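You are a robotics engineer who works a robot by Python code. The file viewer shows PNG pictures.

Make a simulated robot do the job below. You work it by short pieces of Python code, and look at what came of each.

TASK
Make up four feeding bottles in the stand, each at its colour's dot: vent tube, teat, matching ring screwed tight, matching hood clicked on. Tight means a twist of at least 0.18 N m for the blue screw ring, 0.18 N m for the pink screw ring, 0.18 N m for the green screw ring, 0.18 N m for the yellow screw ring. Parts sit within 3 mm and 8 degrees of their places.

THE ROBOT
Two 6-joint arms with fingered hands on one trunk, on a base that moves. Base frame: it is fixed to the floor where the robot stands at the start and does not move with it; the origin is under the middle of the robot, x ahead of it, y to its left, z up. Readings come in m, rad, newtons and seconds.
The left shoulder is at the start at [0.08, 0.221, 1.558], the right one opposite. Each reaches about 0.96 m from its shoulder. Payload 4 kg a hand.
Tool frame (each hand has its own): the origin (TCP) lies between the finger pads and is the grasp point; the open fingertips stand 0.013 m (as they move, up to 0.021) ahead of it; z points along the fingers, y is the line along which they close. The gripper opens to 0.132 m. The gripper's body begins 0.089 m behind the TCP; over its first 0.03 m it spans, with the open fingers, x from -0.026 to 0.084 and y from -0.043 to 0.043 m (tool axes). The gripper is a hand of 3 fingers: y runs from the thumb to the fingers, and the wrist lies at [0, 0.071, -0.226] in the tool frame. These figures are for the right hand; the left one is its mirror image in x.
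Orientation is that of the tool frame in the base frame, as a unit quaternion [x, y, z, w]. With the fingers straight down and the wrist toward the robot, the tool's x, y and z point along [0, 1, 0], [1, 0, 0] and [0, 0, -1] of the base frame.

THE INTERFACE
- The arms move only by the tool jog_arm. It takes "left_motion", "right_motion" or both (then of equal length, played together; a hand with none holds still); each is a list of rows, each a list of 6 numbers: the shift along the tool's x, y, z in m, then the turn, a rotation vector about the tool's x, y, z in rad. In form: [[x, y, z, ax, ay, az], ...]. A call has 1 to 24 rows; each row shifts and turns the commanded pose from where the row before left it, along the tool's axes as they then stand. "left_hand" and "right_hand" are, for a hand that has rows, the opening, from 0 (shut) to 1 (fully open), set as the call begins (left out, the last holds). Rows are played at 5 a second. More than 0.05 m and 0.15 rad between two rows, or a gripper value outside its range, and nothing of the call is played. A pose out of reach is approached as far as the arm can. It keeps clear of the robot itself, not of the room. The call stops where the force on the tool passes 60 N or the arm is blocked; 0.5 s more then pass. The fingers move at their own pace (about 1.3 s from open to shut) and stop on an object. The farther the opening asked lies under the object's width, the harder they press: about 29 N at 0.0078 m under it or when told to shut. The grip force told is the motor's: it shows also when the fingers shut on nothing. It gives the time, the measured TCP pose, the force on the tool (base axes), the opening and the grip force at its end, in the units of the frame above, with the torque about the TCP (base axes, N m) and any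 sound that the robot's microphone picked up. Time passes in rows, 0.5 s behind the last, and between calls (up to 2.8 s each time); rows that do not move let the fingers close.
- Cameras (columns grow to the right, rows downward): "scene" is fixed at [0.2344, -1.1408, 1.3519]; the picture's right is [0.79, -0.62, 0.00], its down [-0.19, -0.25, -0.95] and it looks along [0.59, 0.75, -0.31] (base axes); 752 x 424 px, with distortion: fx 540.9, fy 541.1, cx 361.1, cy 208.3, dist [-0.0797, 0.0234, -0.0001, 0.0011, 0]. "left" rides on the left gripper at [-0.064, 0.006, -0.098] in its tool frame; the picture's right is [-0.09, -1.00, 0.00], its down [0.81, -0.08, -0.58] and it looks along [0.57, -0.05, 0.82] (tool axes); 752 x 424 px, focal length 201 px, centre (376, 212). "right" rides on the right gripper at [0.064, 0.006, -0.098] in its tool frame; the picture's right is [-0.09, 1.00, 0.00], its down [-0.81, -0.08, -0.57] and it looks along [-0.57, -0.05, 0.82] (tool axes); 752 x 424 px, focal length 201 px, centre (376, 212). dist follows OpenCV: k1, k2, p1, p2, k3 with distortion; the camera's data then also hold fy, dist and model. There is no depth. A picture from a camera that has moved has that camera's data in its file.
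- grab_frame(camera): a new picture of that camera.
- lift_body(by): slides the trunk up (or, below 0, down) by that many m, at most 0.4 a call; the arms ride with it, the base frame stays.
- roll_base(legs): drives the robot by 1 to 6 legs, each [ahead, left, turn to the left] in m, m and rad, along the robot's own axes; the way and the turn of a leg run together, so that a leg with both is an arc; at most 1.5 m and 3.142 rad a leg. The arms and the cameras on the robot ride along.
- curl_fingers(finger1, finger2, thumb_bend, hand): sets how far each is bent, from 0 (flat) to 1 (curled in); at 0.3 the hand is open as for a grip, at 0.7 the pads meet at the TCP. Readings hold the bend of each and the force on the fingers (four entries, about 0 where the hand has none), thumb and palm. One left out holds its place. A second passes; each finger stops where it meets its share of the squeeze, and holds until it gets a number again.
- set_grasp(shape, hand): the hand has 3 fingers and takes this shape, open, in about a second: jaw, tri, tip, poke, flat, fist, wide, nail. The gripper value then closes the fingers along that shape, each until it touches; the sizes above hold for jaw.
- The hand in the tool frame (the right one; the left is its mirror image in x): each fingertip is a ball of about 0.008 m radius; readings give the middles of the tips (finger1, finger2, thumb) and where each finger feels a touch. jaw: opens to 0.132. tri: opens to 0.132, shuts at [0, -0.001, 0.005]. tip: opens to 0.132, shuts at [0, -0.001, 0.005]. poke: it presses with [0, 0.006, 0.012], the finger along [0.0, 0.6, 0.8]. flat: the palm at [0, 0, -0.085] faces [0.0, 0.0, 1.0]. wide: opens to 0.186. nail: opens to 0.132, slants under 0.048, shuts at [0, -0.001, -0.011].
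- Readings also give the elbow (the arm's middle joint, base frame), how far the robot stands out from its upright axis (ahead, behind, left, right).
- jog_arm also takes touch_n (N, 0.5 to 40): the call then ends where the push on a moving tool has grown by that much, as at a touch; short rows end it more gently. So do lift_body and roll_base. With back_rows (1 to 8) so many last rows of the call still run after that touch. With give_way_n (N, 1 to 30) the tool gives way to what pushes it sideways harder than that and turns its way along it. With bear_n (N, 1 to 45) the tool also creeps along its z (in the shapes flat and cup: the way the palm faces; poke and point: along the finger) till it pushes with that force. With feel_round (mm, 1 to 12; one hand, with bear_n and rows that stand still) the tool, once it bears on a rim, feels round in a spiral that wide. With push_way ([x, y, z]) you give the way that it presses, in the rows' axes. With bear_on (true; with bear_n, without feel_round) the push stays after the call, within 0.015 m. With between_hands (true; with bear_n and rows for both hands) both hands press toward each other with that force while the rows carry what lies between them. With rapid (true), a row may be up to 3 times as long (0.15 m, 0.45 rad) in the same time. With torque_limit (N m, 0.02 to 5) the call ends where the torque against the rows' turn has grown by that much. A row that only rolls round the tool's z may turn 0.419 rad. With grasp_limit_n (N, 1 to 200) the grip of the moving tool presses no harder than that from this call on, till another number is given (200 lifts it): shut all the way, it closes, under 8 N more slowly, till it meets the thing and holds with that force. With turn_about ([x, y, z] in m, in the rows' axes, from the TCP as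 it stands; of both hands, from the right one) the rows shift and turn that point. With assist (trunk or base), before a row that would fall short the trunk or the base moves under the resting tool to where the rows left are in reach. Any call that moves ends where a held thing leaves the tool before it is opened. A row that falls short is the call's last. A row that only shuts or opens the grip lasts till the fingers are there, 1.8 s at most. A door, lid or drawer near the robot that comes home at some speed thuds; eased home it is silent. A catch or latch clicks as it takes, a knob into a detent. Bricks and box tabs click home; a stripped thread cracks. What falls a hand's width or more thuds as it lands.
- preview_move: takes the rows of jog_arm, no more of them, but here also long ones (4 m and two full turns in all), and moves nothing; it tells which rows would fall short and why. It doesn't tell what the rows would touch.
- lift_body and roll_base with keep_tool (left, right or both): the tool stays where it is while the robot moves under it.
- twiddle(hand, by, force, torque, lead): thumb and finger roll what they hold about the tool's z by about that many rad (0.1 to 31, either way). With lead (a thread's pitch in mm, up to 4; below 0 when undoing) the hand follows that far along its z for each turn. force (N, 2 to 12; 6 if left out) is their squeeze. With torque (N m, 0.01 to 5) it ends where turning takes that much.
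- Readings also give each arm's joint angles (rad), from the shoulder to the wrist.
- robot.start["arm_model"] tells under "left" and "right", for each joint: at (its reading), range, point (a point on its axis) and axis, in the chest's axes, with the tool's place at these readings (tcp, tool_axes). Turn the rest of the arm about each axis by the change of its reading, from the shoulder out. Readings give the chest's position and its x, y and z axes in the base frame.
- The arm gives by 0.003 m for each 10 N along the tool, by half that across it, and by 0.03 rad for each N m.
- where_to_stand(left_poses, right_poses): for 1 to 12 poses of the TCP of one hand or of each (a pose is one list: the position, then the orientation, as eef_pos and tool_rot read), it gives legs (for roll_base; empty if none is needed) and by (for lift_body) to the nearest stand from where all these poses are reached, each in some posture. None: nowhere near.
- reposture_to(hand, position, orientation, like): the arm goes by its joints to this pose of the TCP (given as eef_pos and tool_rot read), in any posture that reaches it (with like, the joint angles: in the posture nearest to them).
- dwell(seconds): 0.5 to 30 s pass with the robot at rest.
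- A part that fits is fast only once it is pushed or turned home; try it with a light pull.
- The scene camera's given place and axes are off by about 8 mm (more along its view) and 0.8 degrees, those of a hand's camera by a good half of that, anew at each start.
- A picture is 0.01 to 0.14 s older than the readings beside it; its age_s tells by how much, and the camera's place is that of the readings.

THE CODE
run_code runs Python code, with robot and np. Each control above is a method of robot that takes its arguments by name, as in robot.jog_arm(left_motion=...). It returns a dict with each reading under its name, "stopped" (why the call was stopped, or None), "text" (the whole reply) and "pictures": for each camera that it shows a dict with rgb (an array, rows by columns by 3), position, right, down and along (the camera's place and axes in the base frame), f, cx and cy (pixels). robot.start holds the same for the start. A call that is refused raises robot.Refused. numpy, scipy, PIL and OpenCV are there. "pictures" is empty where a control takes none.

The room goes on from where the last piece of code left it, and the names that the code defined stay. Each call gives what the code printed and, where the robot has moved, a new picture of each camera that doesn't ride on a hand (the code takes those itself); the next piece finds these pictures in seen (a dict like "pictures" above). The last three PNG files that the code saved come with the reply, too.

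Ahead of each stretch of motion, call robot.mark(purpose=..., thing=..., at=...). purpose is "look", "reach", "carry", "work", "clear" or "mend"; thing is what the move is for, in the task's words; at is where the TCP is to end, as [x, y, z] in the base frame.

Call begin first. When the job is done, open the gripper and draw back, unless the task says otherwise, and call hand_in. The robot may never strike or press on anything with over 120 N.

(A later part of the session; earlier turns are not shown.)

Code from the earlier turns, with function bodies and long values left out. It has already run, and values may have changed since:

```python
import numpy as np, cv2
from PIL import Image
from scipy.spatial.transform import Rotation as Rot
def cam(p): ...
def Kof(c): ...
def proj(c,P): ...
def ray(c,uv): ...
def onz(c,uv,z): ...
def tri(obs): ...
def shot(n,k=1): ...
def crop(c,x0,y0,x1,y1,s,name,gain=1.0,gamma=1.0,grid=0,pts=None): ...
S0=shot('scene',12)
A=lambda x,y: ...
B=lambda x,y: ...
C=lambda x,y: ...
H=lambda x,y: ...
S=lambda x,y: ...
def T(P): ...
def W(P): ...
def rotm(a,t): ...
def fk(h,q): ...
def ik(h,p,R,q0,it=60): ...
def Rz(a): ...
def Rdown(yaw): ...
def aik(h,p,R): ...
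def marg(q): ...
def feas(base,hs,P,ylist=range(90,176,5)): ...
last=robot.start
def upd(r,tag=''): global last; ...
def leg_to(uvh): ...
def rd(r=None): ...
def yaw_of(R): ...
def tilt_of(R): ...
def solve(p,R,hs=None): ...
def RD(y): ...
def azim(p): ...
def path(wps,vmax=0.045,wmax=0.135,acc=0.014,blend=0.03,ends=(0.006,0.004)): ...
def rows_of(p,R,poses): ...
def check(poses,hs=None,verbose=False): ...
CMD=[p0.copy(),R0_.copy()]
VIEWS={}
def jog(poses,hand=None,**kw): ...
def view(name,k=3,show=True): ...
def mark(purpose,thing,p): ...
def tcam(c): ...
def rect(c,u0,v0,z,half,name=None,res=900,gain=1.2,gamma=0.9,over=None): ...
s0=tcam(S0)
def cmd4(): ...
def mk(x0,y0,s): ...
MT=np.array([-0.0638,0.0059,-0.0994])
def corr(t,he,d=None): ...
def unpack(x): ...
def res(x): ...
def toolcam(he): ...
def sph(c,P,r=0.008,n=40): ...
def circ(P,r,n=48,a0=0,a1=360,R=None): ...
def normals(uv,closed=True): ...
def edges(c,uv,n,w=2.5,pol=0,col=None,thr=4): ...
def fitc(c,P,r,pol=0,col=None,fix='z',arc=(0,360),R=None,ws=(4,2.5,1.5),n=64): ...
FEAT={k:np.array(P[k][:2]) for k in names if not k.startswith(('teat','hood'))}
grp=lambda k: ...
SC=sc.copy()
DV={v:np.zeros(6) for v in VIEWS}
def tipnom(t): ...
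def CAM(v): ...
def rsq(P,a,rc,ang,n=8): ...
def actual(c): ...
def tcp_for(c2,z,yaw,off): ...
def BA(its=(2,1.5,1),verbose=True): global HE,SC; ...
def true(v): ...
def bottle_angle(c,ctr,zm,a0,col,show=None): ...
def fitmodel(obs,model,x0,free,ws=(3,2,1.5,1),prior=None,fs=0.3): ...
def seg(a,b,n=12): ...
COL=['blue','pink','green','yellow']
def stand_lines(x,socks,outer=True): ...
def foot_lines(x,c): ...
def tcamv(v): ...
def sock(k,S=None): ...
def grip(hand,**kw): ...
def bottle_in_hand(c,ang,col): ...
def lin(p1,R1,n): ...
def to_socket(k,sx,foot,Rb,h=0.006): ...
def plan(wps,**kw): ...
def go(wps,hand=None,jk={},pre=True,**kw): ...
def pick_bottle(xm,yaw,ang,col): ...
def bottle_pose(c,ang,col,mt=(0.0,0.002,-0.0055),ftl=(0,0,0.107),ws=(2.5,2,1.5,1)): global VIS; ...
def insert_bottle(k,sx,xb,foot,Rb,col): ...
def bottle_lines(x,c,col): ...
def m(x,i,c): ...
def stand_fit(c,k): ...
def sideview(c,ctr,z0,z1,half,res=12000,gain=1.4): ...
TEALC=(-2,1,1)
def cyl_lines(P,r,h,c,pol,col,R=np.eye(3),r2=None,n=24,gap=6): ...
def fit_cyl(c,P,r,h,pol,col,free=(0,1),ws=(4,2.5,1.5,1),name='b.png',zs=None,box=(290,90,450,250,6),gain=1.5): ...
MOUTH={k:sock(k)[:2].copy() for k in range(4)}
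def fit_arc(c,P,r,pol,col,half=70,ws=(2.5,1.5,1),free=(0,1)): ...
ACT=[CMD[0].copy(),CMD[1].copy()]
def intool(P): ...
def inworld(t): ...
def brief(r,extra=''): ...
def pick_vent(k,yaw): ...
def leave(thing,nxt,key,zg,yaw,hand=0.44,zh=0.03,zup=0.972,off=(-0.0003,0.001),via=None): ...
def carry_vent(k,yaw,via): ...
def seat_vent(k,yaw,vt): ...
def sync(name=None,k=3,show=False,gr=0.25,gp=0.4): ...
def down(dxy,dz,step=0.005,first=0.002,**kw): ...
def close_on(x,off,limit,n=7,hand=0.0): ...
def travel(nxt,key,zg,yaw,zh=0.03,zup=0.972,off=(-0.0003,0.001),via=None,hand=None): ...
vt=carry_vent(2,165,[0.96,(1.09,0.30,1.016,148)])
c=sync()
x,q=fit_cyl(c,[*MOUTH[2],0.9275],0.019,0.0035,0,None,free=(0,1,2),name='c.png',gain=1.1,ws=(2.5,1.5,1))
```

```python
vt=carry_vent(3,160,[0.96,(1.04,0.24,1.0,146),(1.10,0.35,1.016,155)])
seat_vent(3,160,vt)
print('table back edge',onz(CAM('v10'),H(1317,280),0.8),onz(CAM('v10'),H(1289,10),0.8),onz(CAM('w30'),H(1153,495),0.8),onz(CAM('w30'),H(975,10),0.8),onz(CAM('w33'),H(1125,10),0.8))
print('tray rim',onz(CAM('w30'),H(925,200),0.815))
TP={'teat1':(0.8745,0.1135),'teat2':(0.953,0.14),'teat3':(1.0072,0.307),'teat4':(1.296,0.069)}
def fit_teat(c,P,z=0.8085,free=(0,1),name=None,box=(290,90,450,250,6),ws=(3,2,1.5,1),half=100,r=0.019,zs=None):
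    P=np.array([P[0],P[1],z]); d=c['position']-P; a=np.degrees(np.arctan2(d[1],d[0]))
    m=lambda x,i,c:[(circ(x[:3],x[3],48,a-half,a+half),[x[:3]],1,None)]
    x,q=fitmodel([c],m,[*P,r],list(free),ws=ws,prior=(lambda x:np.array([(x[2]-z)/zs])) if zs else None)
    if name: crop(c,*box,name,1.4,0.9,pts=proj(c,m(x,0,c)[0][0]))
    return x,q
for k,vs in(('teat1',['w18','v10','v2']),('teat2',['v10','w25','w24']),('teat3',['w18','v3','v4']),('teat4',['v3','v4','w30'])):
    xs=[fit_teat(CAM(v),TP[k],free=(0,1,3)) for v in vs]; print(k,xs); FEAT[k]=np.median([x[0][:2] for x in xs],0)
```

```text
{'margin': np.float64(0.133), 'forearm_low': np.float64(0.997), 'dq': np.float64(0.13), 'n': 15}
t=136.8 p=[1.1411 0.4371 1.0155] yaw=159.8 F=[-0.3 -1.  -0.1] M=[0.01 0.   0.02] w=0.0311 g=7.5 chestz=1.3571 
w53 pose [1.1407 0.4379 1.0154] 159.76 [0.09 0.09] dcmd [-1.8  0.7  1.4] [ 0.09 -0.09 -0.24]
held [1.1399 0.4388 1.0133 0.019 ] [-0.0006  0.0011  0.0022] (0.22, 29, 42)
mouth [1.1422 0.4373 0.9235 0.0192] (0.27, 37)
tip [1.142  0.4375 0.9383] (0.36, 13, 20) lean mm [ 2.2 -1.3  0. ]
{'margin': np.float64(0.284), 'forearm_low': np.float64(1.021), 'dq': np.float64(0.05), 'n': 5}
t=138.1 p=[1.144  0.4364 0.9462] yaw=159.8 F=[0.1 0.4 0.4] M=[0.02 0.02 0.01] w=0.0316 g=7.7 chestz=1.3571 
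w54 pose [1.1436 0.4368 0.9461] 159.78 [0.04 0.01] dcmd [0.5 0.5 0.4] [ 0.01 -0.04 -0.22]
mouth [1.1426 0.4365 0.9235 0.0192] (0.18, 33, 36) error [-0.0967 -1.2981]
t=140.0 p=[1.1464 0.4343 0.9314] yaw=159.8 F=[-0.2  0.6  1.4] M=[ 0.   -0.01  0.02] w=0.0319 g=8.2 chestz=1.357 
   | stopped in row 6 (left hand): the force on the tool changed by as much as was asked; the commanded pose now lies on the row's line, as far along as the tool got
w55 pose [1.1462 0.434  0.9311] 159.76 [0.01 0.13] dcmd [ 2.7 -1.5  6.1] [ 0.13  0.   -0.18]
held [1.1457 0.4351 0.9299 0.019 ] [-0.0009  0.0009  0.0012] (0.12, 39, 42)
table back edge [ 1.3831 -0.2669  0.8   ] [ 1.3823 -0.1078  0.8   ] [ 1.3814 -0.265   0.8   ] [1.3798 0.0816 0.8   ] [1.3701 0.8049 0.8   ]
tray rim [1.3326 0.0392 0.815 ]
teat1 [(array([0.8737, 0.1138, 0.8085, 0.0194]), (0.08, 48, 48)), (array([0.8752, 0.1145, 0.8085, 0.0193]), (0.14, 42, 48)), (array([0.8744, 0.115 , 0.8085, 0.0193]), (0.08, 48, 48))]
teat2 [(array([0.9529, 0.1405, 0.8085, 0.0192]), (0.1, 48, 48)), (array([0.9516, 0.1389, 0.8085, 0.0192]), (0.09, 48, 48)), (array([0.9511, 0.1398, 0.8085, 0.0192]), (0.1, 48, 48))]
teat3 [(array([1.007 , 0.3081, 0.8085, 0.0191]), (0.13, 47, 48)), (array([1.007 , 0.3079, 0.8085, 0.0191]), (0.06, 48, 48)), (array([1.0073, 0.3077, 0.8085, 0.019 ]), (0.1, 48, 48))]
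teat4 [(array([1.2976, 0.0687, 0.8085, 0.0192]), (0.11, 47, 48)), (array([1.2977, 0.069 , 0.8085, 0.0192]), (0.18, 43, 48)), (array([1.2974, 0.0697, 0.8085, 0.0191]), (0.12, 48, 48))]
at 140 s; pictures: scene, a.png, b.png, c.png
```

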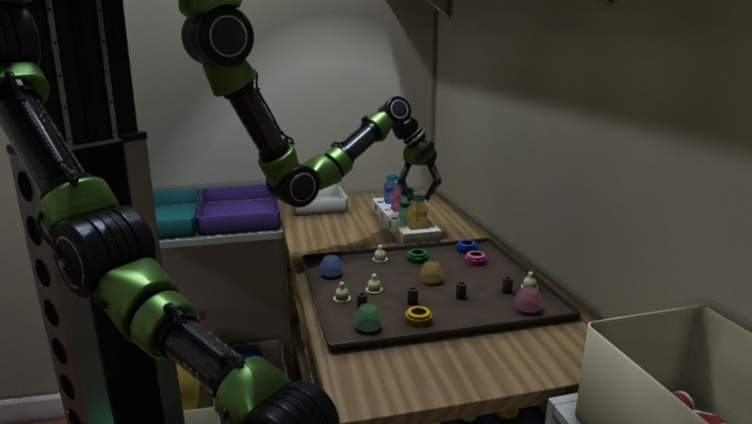

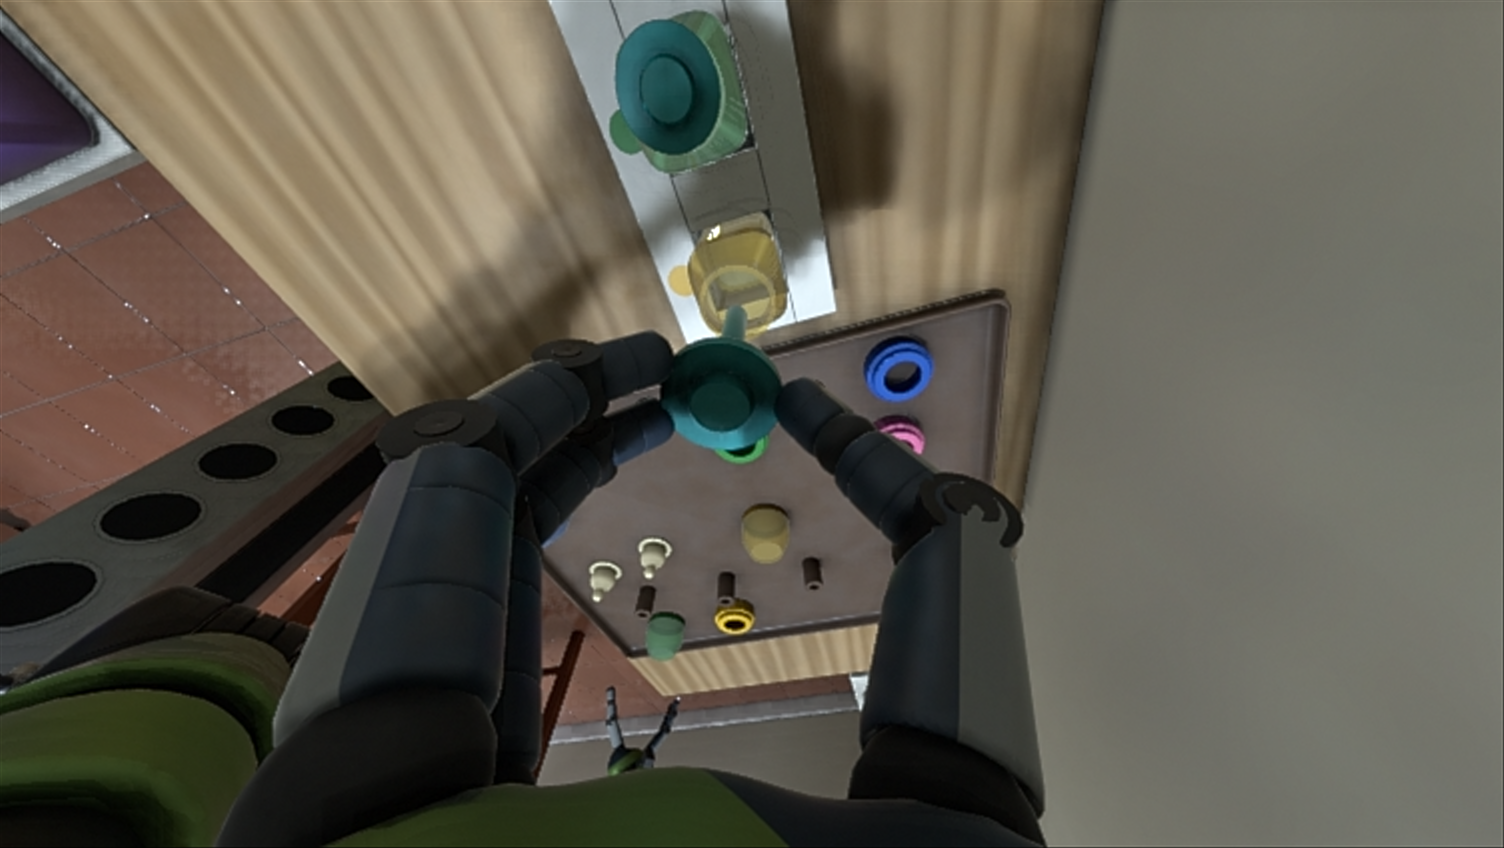

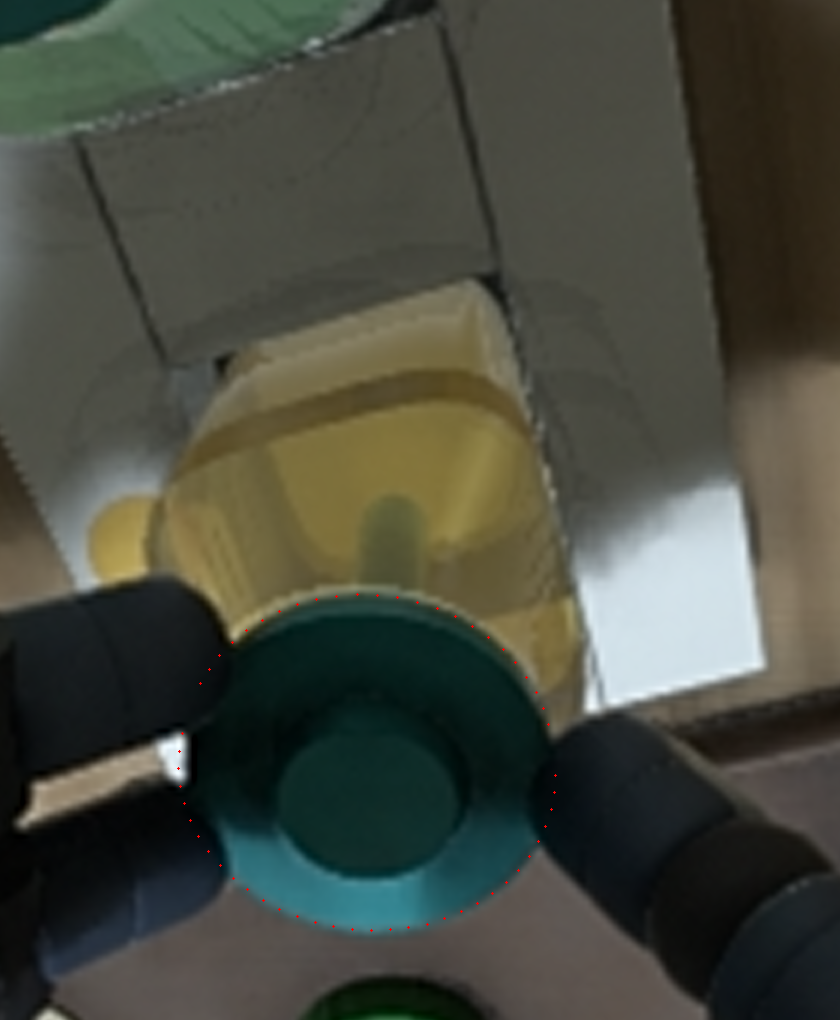

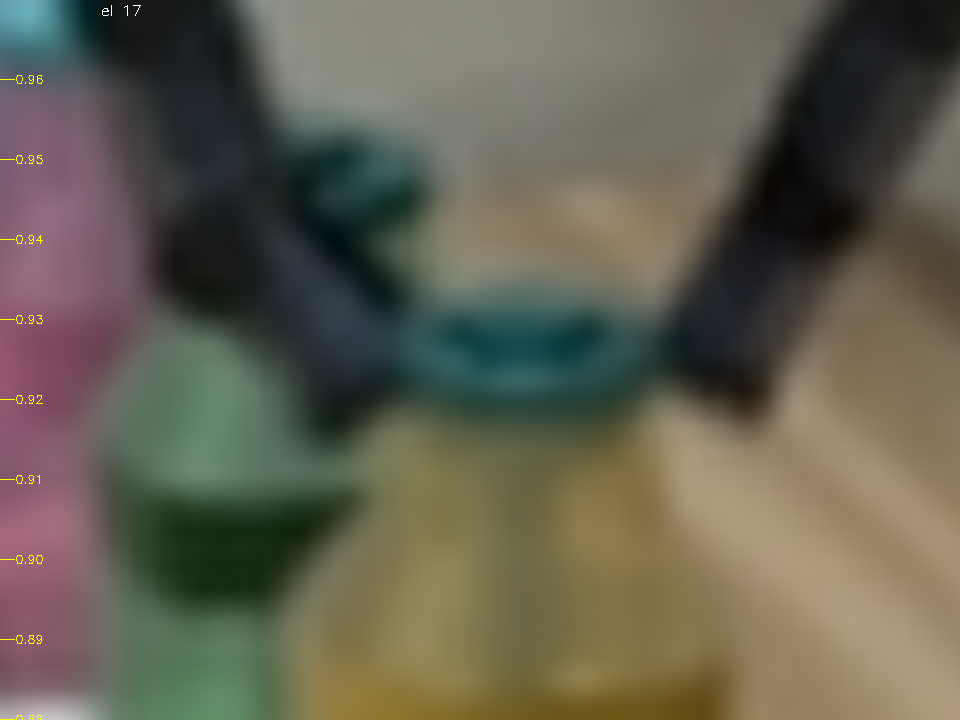

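```python
ims=[]
for v in('w30','w32','v4','w53'):
    o=rect(CAM(v),1.32,0.06,0.806,0.075,res=600,gain=2.0,gamma=0.7)
    for u in np.arange(1.26,1.395,0.01):
        y=int((1.32-u)/0.15*600+299.5); cv2.line(o,(0,y),(10,y),(255,255,0),1); cv2.putText(o,'%.2f'%u,(12,y+4),0,0.4,(255,255,0),1)
    cv2.putText(o,str(CAM(v)['position'].round(3)),(150,590),0,0.5,(255,255,255),1); ims.append(o)
Image.fromarray(np.vstack([np.hstack(ims[:2]),np.hstack(ims[2:])])).save('a.png')
ss=corr(tcam(shot('scene',6)),SC)
box=np.array([[x,y,z] for x in(-0.084,-0.064) for y in(-0.02,0.03) for z in(-0.089,-0.119)])
crop(ss,385,120,455,205,12,'b.png',1.8,0.7,pts=proj(ss,[inworld(b) for b in box]))
print('wall corner',T(onz(S0,(432,188),0.8)),onz(corr(s0,SC),(432,188),0.8))
```

```text
wall corner [1.374  0.8824 0.8   ] [1.3669 0.9404 0.8   ]
at 140 s; pictures: a.png, b.png
```

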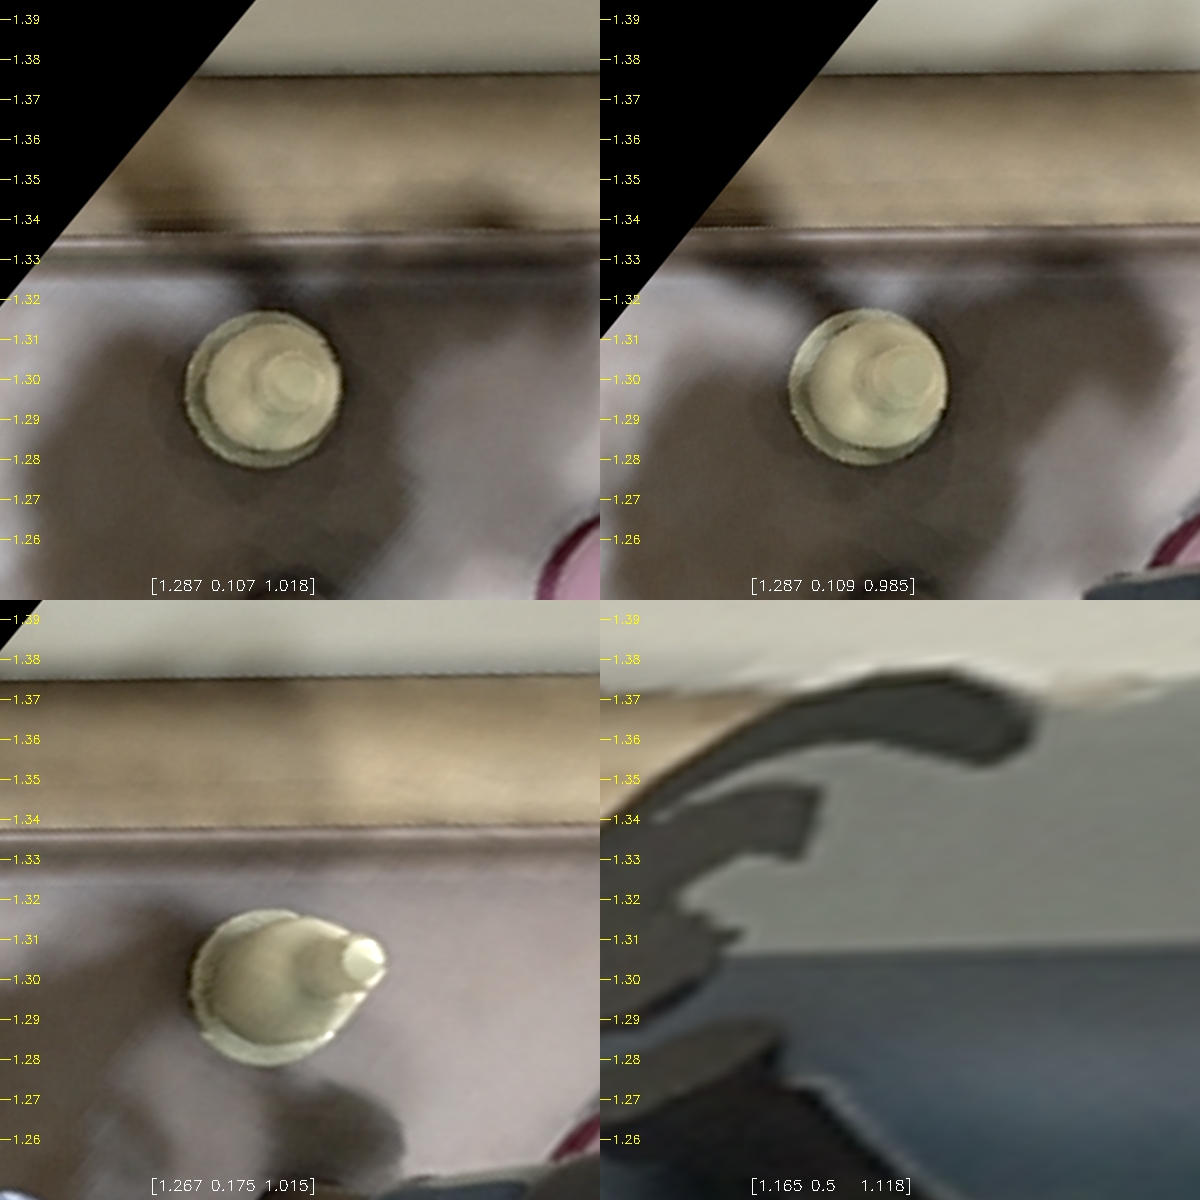

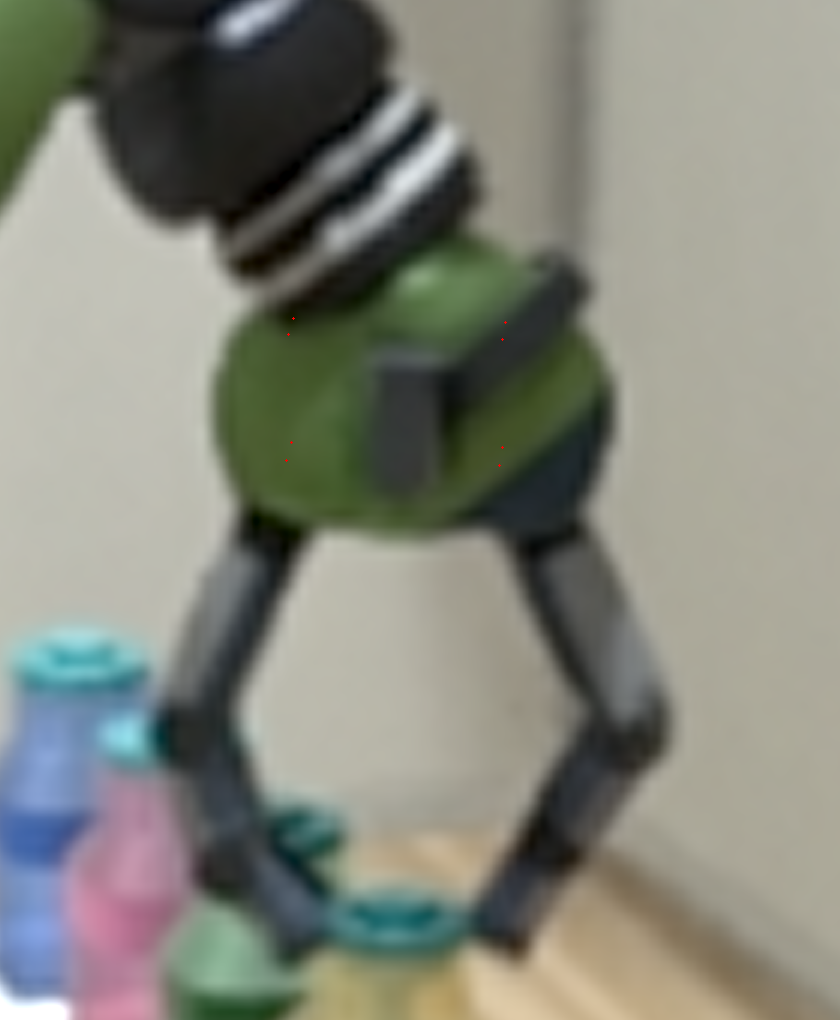

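```python
mark('clear','vent tube',(*CMD[0][:2],0.972)); r=grip(0.40)
c=sync(); x,q=fit_cyl(c,[*MOUTH[3],0.9275],0.019,0.0035,0,None,free=(0,1,2),name='c.png',gain=1.1,ws=(3.5,2.5,1.5,1)); print('yellow vent',x,q)
assert x[2]<0.931
TOFF=(-0.0003,0.0016)
r=travel('teat','teat4',0.8255,138,zh=0.042,zup=0.965,off=TOFF,hand=0.32)
c=sync(show='a.png'); xm,q=fit_teat(c,FEAT['teat4'],free=(0,1,3),name='b.png'); print(xm,q,intool(xm))
```

```text
t=141.2 p=[1.1451 0.4325 0.9303] yaw=159.8 F=[ 0.1 -0.2 -0.1] M=[ 0.01 -0.    0.  ] w=0.0523 g=0.0 chestz=1.3571 
w56 pose [1.1452 0.4332 0.9308] 159.79 [0.08 0.05] dcmd [ 0.6 -1.8 -0.3] [ 0.02 -0.07 -0.11]
yellow vent [1.142  0.4327 0.9219 0.019 ] (0.23, 24, 31)
{'margin': np.float64(0.395), 'forearm_low': np.float64(1.021), 'dq': np.float64(0.13), 'n': 13}
t=144.4 p=[1.2987 0.0671 0.8689] yaw=138.1 F=[ 1.3 -0.2  0.2] M=[-0.01  0.03  0.  ] w=0.0432 g=0.0 chestz=1.3569 
w57 pose [1.2987 0.0678 0.8685] 138.11 [ 0.   -0.12] dcmd [0.  0.1 1. ] [-0.12 -0.    0.11]
[1.2971 0.0695 0.8085 0.0193] (0.16, 41, 46) [-0.0003  0.0024  0.06  ]
at 144 s; pictures: scene, c.png, a.png, b.png
```

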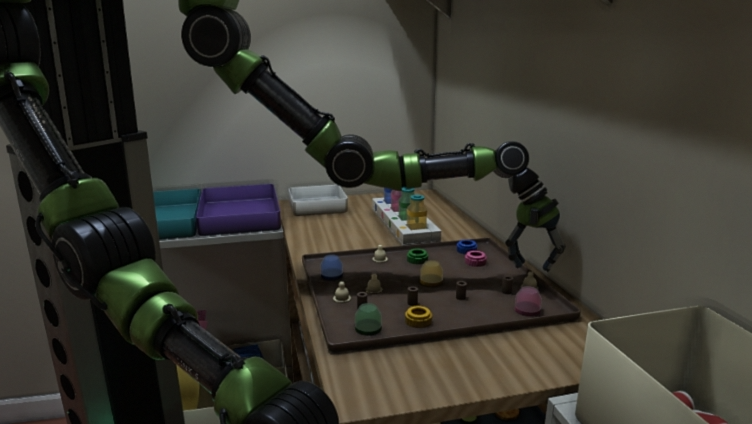

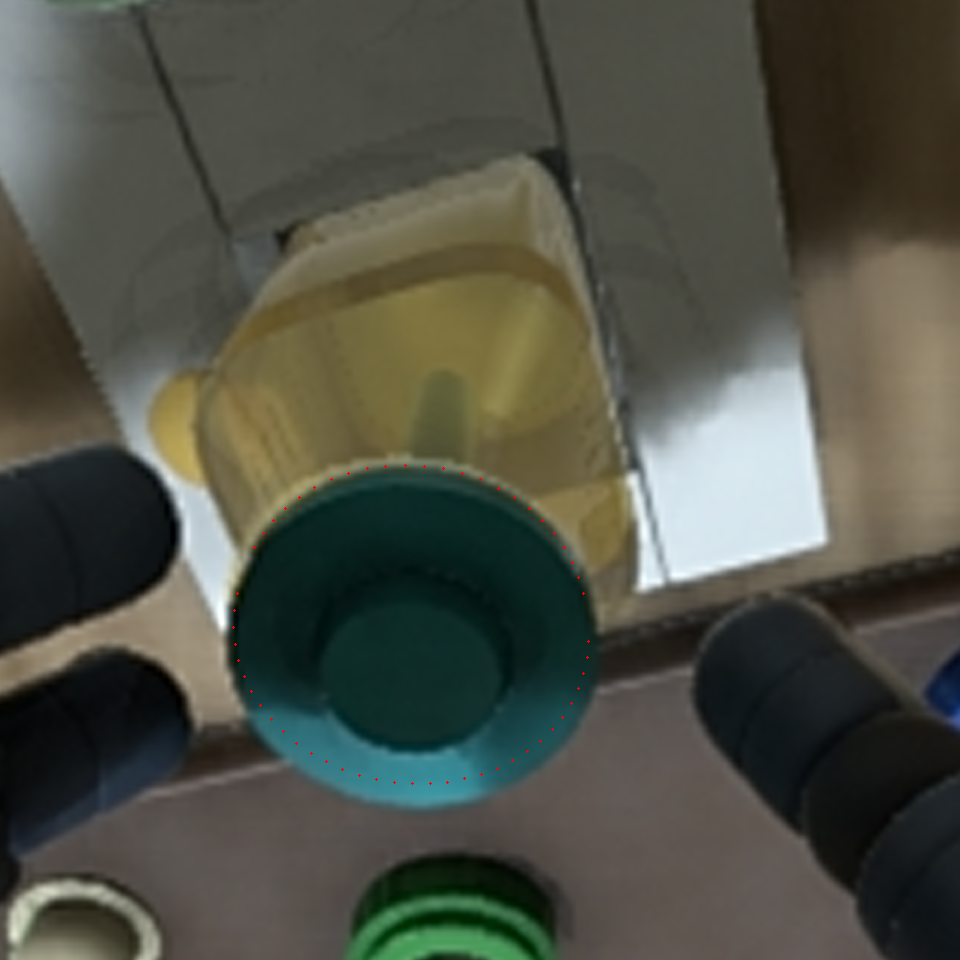

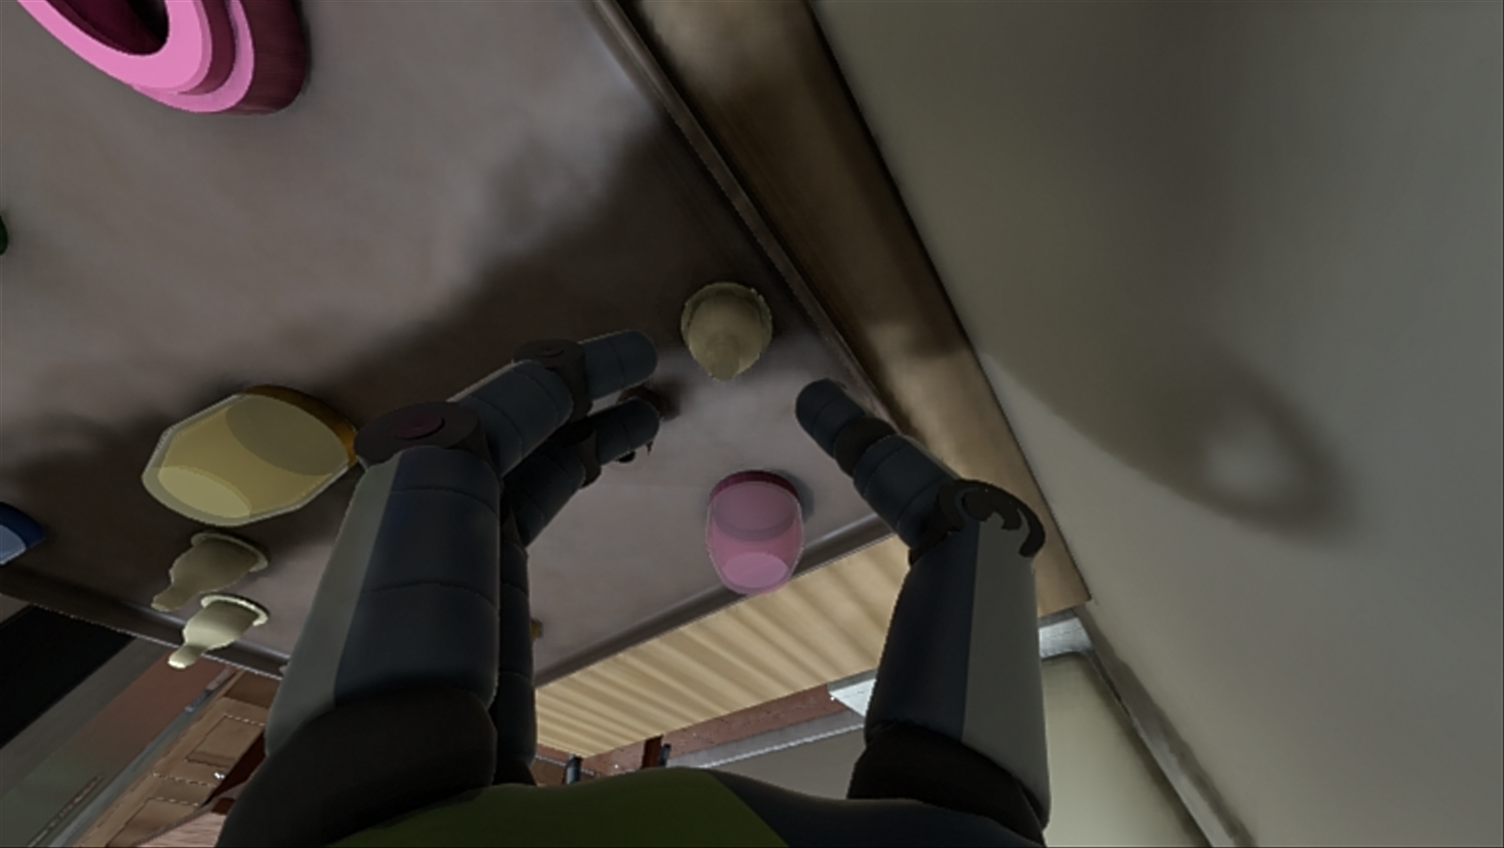

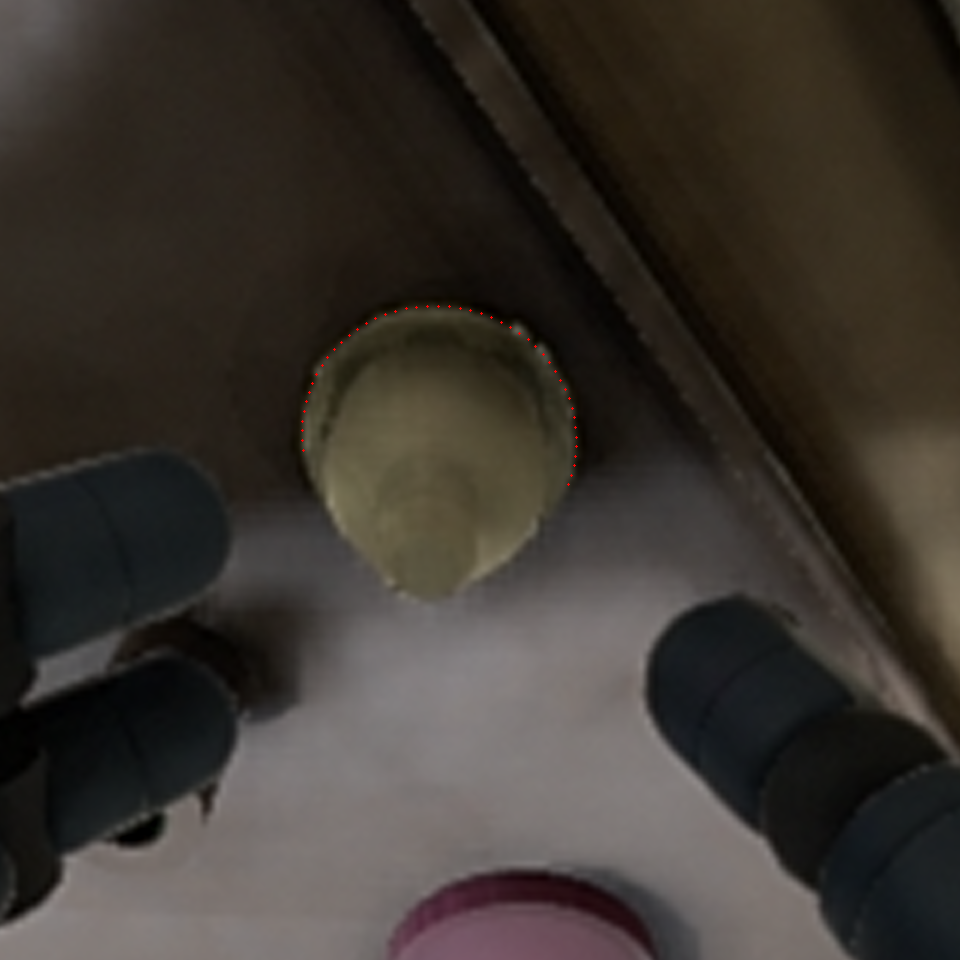

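```python
x,q=fit_cyl(CAM('w56'),[1.1435,0.4345,0.9275],0.019,0.0035,0,None,free=(0,1,2),name=None,ws=(2.5,1.5,1)); print('yellow vent',x,q)
g=tcp_for(xm,0.8255,138,TOFF)
r=go([(g[0],g[1],0.845,138),g],blend=0.01,jk=dict(touch_n=3))
c=sync(); x,q=fit_teat(c,xm[:2],free=(0,1,3),name='b.png'); print('before closing',x,q,intool(x))
```

```text
yellow vent [1.1435 0.4352 0.9293 0.019 ] (0.2, 50, 57)
{'margin': np.float64(0.46), 'forearm_low': np.float64(1.051), 'dq': np.float64(0.05), 'n': 4}
t=146.7 p=[1.2966 0.0693 0.8242] yaw=138.1 F=[-1.5 -0.4 -0.3] M=[-0.05  0.01 -0.02] w=0.0431 g=0.1 chestz=1.3569 
w58 pose [1.2969 0.0692 0.8233] 138.06 [ 0.09 -0.17] dcmd [-1.1  1.  -2.2] [-0.17 -0.09  0.06]
before closing [1.2966 0.0696 0.8085 0.0193] (0.14, 39, 45) [-0.0001  0.0005  0.0148]
at 147 s; pictures: scene, b.png
```

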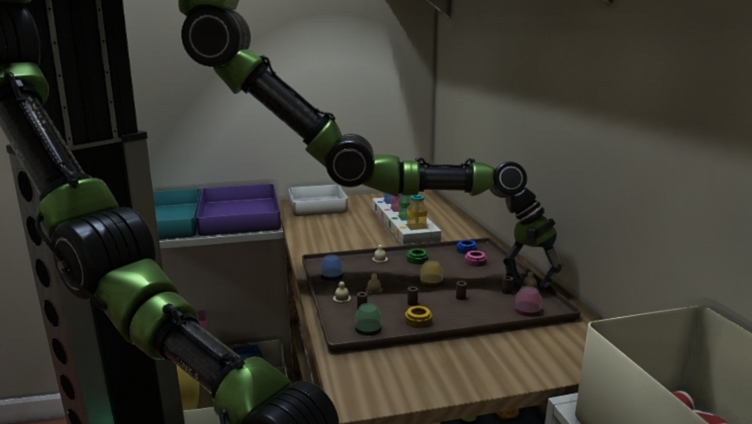

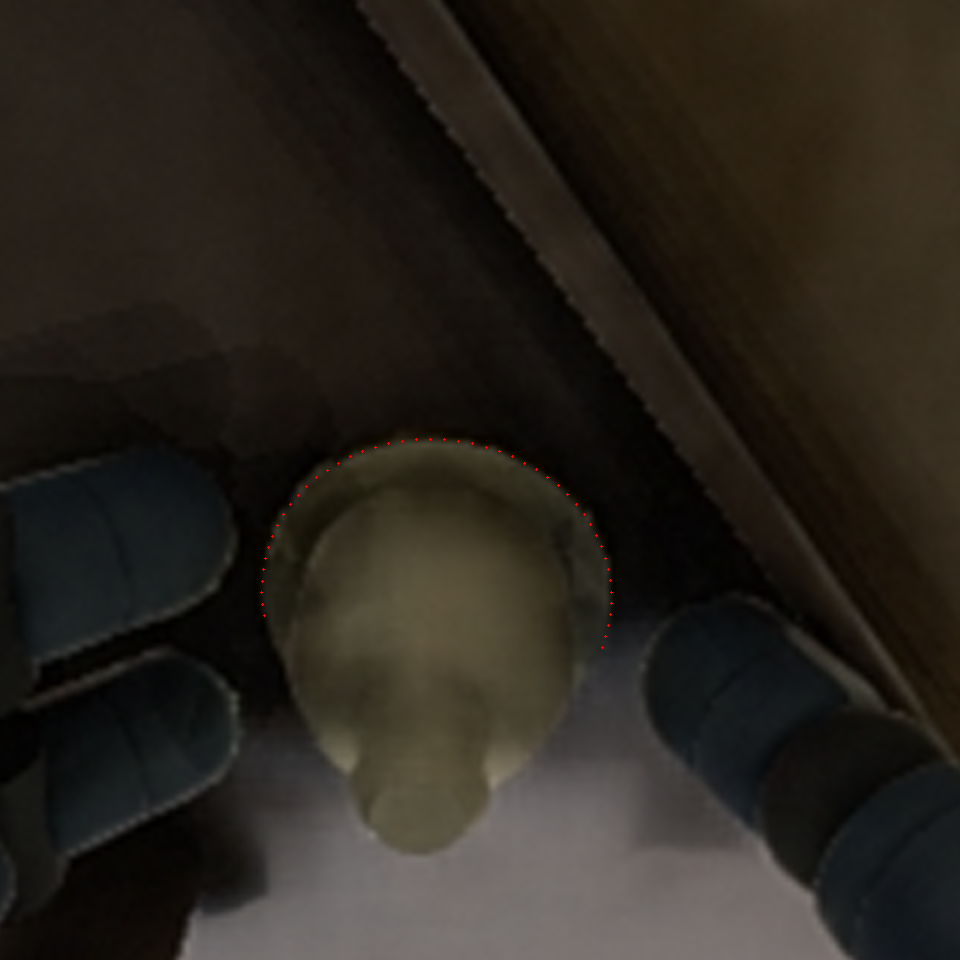

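```python
r=close_on(x,(-0.0001,0.001,0.016),8,n=6)
c=sync(); x,q=fit_teat(c,x[:2],free=(0,1,2),name='b.png',half=60,zs=0.001,r=0.0193); print('held',x,q,intool(x)); print(r.get('left_touch'))
```

```text
correction [ 0.  -0.5 -1.2]
t=149.3 p=[1.2979 0.0693 0.8235] yaw=138.2 F=[-0.3  0.2 -0.1] M=[-0.01  0.03 -0.02] w=0.0246 g=7.8 chestz=1.3569 
[3.0, 3.3, 0.0, 0.0, 6.3, 0.1] [[-0.0122, 0.0188, 0.004], [0.0117, 0.0193, 0.0051], [0.0004, -0.0179, 0.0034]]
w59 pose [1.298  0.0694 0.8236] 138.15 [ 0.04 -0.17] dcmd [ 0.7  0.5 -0.9] [-0.12 -0.02  0.13]
held [1.2993 0.0738 0.8207 0.0193] (0.17, 37, 41) [-0.0042  0.002   0.0029]
[[-0.0096, 0.0142, 0.0042], [0.0091, 0.0139, 0.0047], [0.0001, -0.0119, 0.0028]]
at 149 s; pictures: scene, b.png
```

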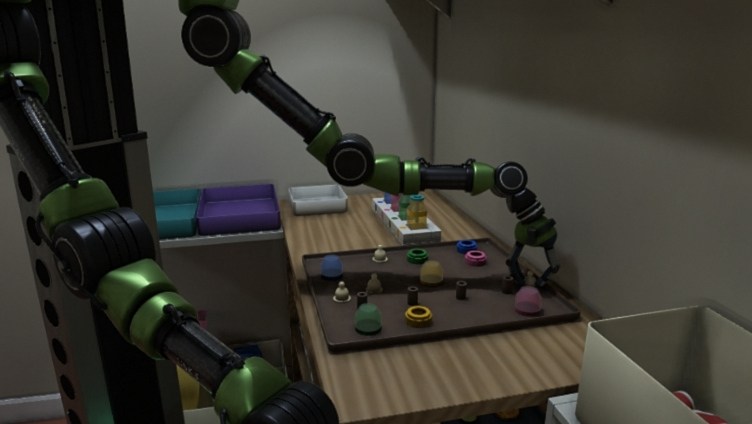

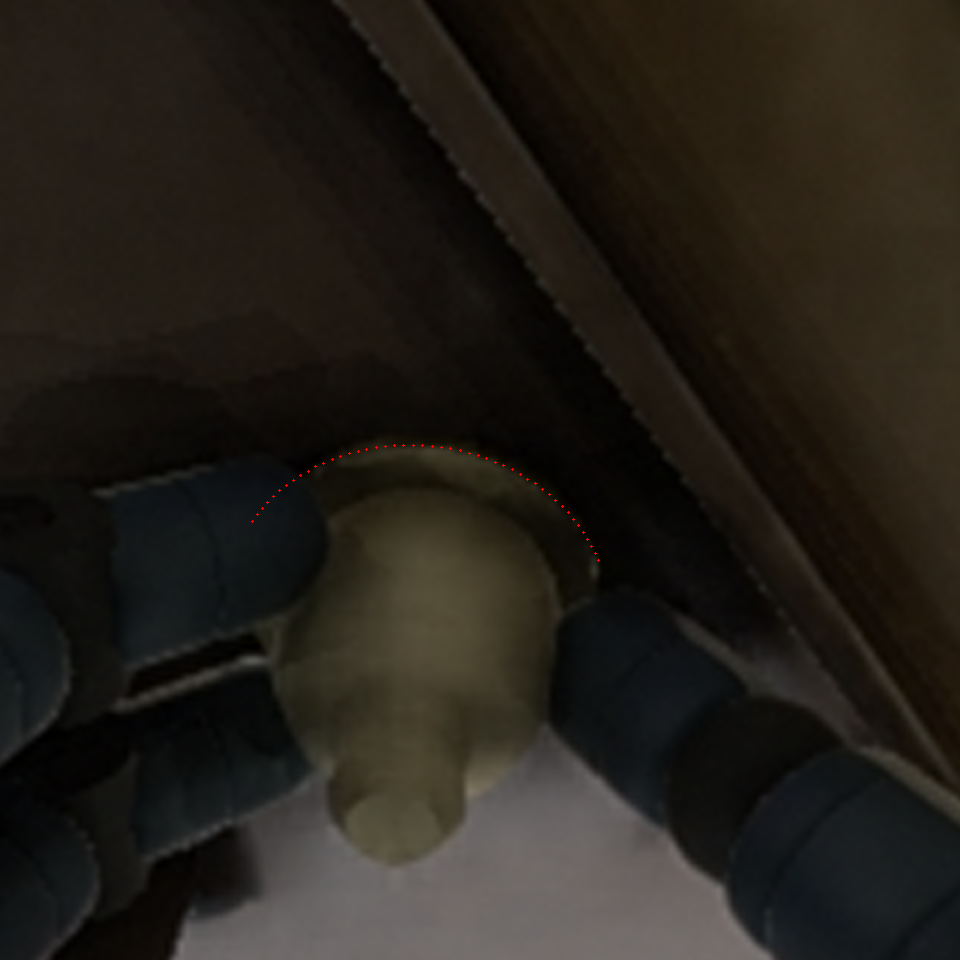

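```python
ZF=0.928   # top of a seated vent's flange
def teat_in_hand(c,tt):
    P=inworld(tt); x,q=fit_teat(c,P[:2],z=P[2],half=55,r=0.0193,ws=(3,2,1.5,1))
    top=x[:3]+[0,0,0.0335]; d=c['position']-top; a=np.degrees(np.arctan2(d[1],d[0]))
    def m(y,i,c):
        S_=sph(c,y[:3],0.0061,36); uv=proj(c,S_); ctr=proj(c,y[:3])[0]; ang=np.arctan2(uv[:,0]-ctr[0],uv[:,1]-ctr[1]); o=np.argsort(ang) if 'o' not in m.__dict__ else m.o; m.o=o
        return [(S_[o[8:28]],[y[:3]],0,None)]
    xt,qt=fitmodel([c],m,top,[0,1],ws=(3,2,1.5)); print('teat in tool',intool(x),q,'tip lean mm',(ACT[1].T@(xt-top)*1000).round(1),qt)
    return x,np.vstack([proj(c,circ(x[:3],x[3],48,a-55,a+55)),proj(c,m(xt,0,c)[0][0])])
x,_=teat_in_hand(CAM('w59'),(0,0.002,0.0148)); tt=intool(x)
def vent_arc(c,k,half=65):
    x,q=fit_arc(c,[*MOUTH[k],ZF-0.0035],0.019,1,TEALC,half=half,ws=(3,2,1.5,1)); print('vent',x,q); d=c['position']-x[:3]; a=np.degrees(np.arctan2(d[1],d[0]))
    return x,proj(c,circ(x[:3],x[3],36,a-half,a+half))
def carry_teat(k,yaw,tt,via):
    p=CMD[0]; s=MOUTH[k]; y0=yaw_of(CMD[1]); g=tcp_for(s,ZF+0.022+tt[2],yaw,tt[:2])
    mark('carry','teat onto the %s bottle'%COL[k],(g[0],g[1],ZF+tt[2]))
    r=go([(p[0],p[1],via[0],y0)]+via[1:]+[(g[0],g[1]-0.012,g[2]+0.012,yaw),g],blend=[0.035]+[0.06]*(len(via)-1)+[0.02])
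    c=sync(); x,u1=teat_in_hand(c,tt); xv,u2=vent_arc(c,k); print('error',((xv-x)[:3]*1000).round(1))
    crop(c,310,90,420,240,7,'b.png',1.3,0.85,pts=np.vstack([u1,u2])); return x,xv
x,xv=carry_teat(0,172,tt,[0.90,(1.21,0.33,0.975,155)])
```

```text
teat in tool [0.0004 0.0024 0.0148] (0.44, 26, 41) tip lean mm [-0.4  0.1 -0. ] (0.16, 19, 20)
{'margin': np.float64(0.245), 'forearm_low': np.float64(1.043), 'dq': np.float64(0.16), 'n': 20}
t=153.8 p=[1.1425 0.692  0.9643] yaw=172.2 F=[-0.1  0.6 -0.6] M=[ 0.01  0.02 -0.03] w=0.0245 g=7.7 chestz=1.3571 
w60 pose [1.1431 0.6915 0.9645] 172.17 [-0.1   0.21] dcmd [ 1.2  1.5 -0.3] [0.21 0.1  0.17]
teat in tool [-0.0007  0.0016  0.0148] (0.1, 37, 39) tip lean mm [ 1.1  0.6 -0. ] (0.21, 15, 20)
numpy/_core/fromnumeric.py:3860: RuntimeWarning: Mean of empty slice.
  return _methods._mean(a, axis=axis, dtype=dtype,
numpy/_core/_methods.py:144: RuntimeWarning: invalid value encountered in scalar divide
  ret = ret.dtype.type(ret / rcount)
vent [1.1395 0.6899 0.9245 0.019 ] (nan, 0, 0)
error [ -2.2  -2.6 -25.3]
at 154 s; pictures: scene, b.png
```

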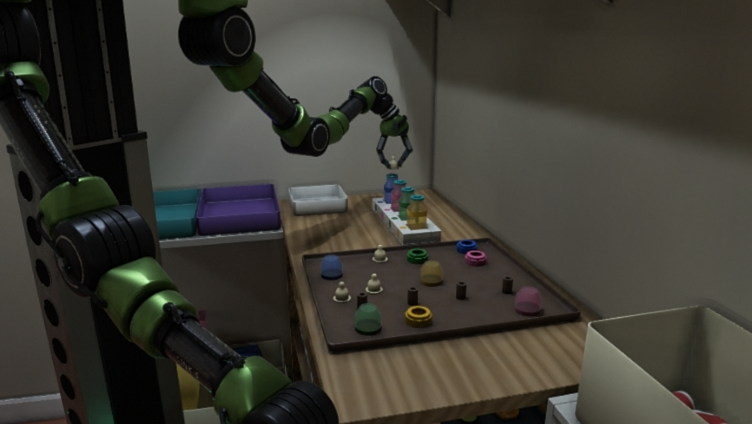

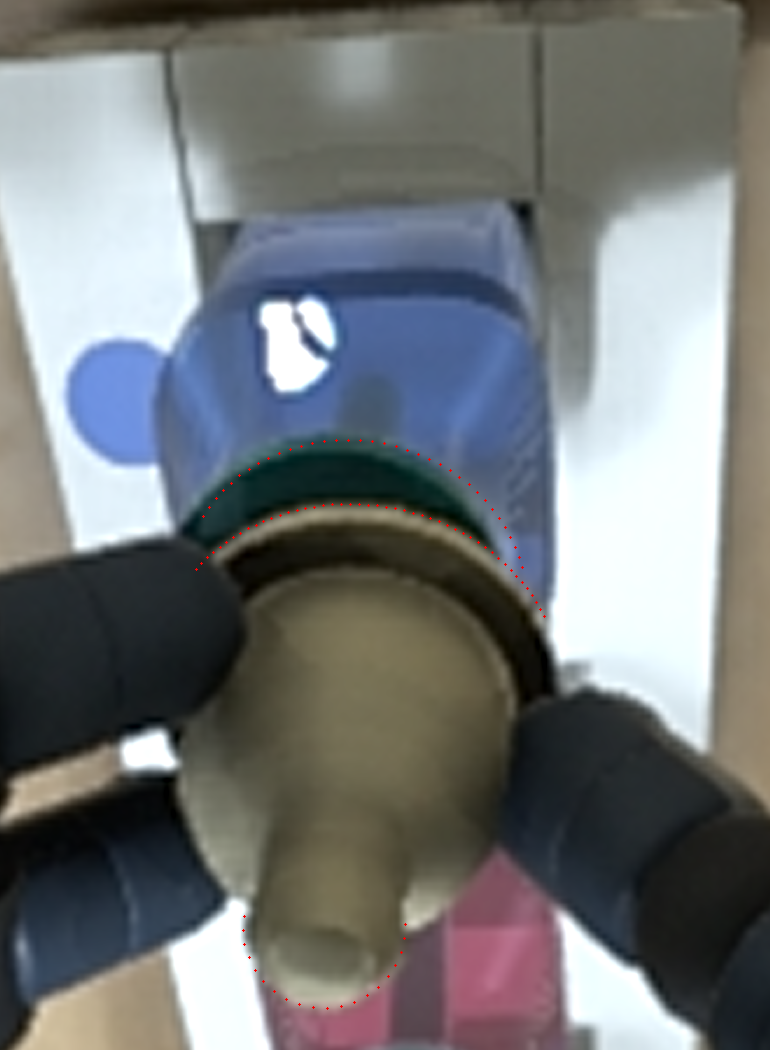

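```python
def vent_arc(c,k,half=50):
    x,q=fit_arc(c,[*MOUTH[k],ZF-0.0035],0.019,-1,None,half=half,ws=(3,2,1.5,1)); print('vent',x,q); d=c['position']-x[:3]; a=np.degrees(np.arctan2(d[1],d[0]))
    return x,proj(c,circ(x[:3],x[3],36,a-half,a+half))
def teat_in_hand(c,tt):
    """tt: middle of the teat's underside in the tool frame"""
    P=inworld(tt); x,q=fit_arc(c,P,0.0191,1,None,half=50,ws=(2,1.5,1))
    top=x[:3]+[0,0,0.036]; d=c['position']-top; a=np.degrees(np.arctan2(d[1],d[0])); st={}
    def m(y,i,c):
        S_=sph(c,y[:3],0.0061,36); uv=proj(c,S_); ctr=proj(c,y[:3])[0]; o=st.setdefault('o',np.argsort(np.arctan2(uv[:,0]-ctr[0],uv[:,1]-ctr[1])))
        return [(S_[o[8:28]],[y[:3]],0,None)]
    xt,qt=fitmodel([c],m,top,[0,1],ws=(3,2,1.5)); print('teat in tool',intool(x),q,'tip lean mm',(ACT[1].T@(xt-top)*1000).round(1),qt)
    return x,np.vstack([proj(c,circ(x[:3],x[3],48,a-50,a+50)),proj(c,m(xt,0,c)[0][0])])
c=CAM('w60'); x,u1=teat_in_hand(c,(0.0004,0.002,0.0173)); xv,u2=vent_arc(c,0); print('error',((xv-x)[:3]*1000).round(1)); tt=intool(x)
crop(c,310,90,420,240,7,'a.png',1.3,0.85,pts=np.vstack([u1,u2]))
VENT={0:xv[:2].copy()}
g=tcp_for(xv,ZF+0.009+tt[2],172,tt[:2])
r=go([g])
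c=sync(); x,u1=teat_in_hand(c,tt); xv,u2=vent_arc(c,0); print('error',((xv-x)[:3]*1000).round(1))
crop(c,310,90,420,240,7,'b.png',1.3,0.85,pts=np.vstack([u1,u2]))
```

```text
teat in tool [0.     0.0018 0.0173] (0.13, 30, 32) tip lean mm [ 0.3  0.4 -0. ] (0.2, 15, 19)
vent [1.1375 0.689  0.9245 0.019 ] (0.1, 36, 36)
error [ -3.8  -2.7 -22.8]
{'margin': np.float64(0.244), 'forearm_low': np.float64(1.104), 'dq': np.float64(0.01), 'n': 2}
t=154.6 p=[1.14   0.6891 0.9551] yaw=172.2 F=[-0.2  0.8 -0.2] M=[ 0.02 -0.01  0.01] w=0.0245 g=8.3 chestz=1.3571 
w61 pose [1.1411 0.6896 0.9553] 172.15 [-0.01  0.25] dcmd [1.8 0.8 0.9] [0.25 0.01 0.15]
teat in tool [-0.      0.0016  0.0173] (0.14, 36, 36) tip lean mm [ 0.4  0.7 -0. ] (0.17, 16, 20)
vent [1.1385 0.6894 0.9245 0.019 ] (0.16, 31, 36)
error [ -1.   -0.5 -13.5]
at 155 s; pictures: scene, a.png, b.png
```

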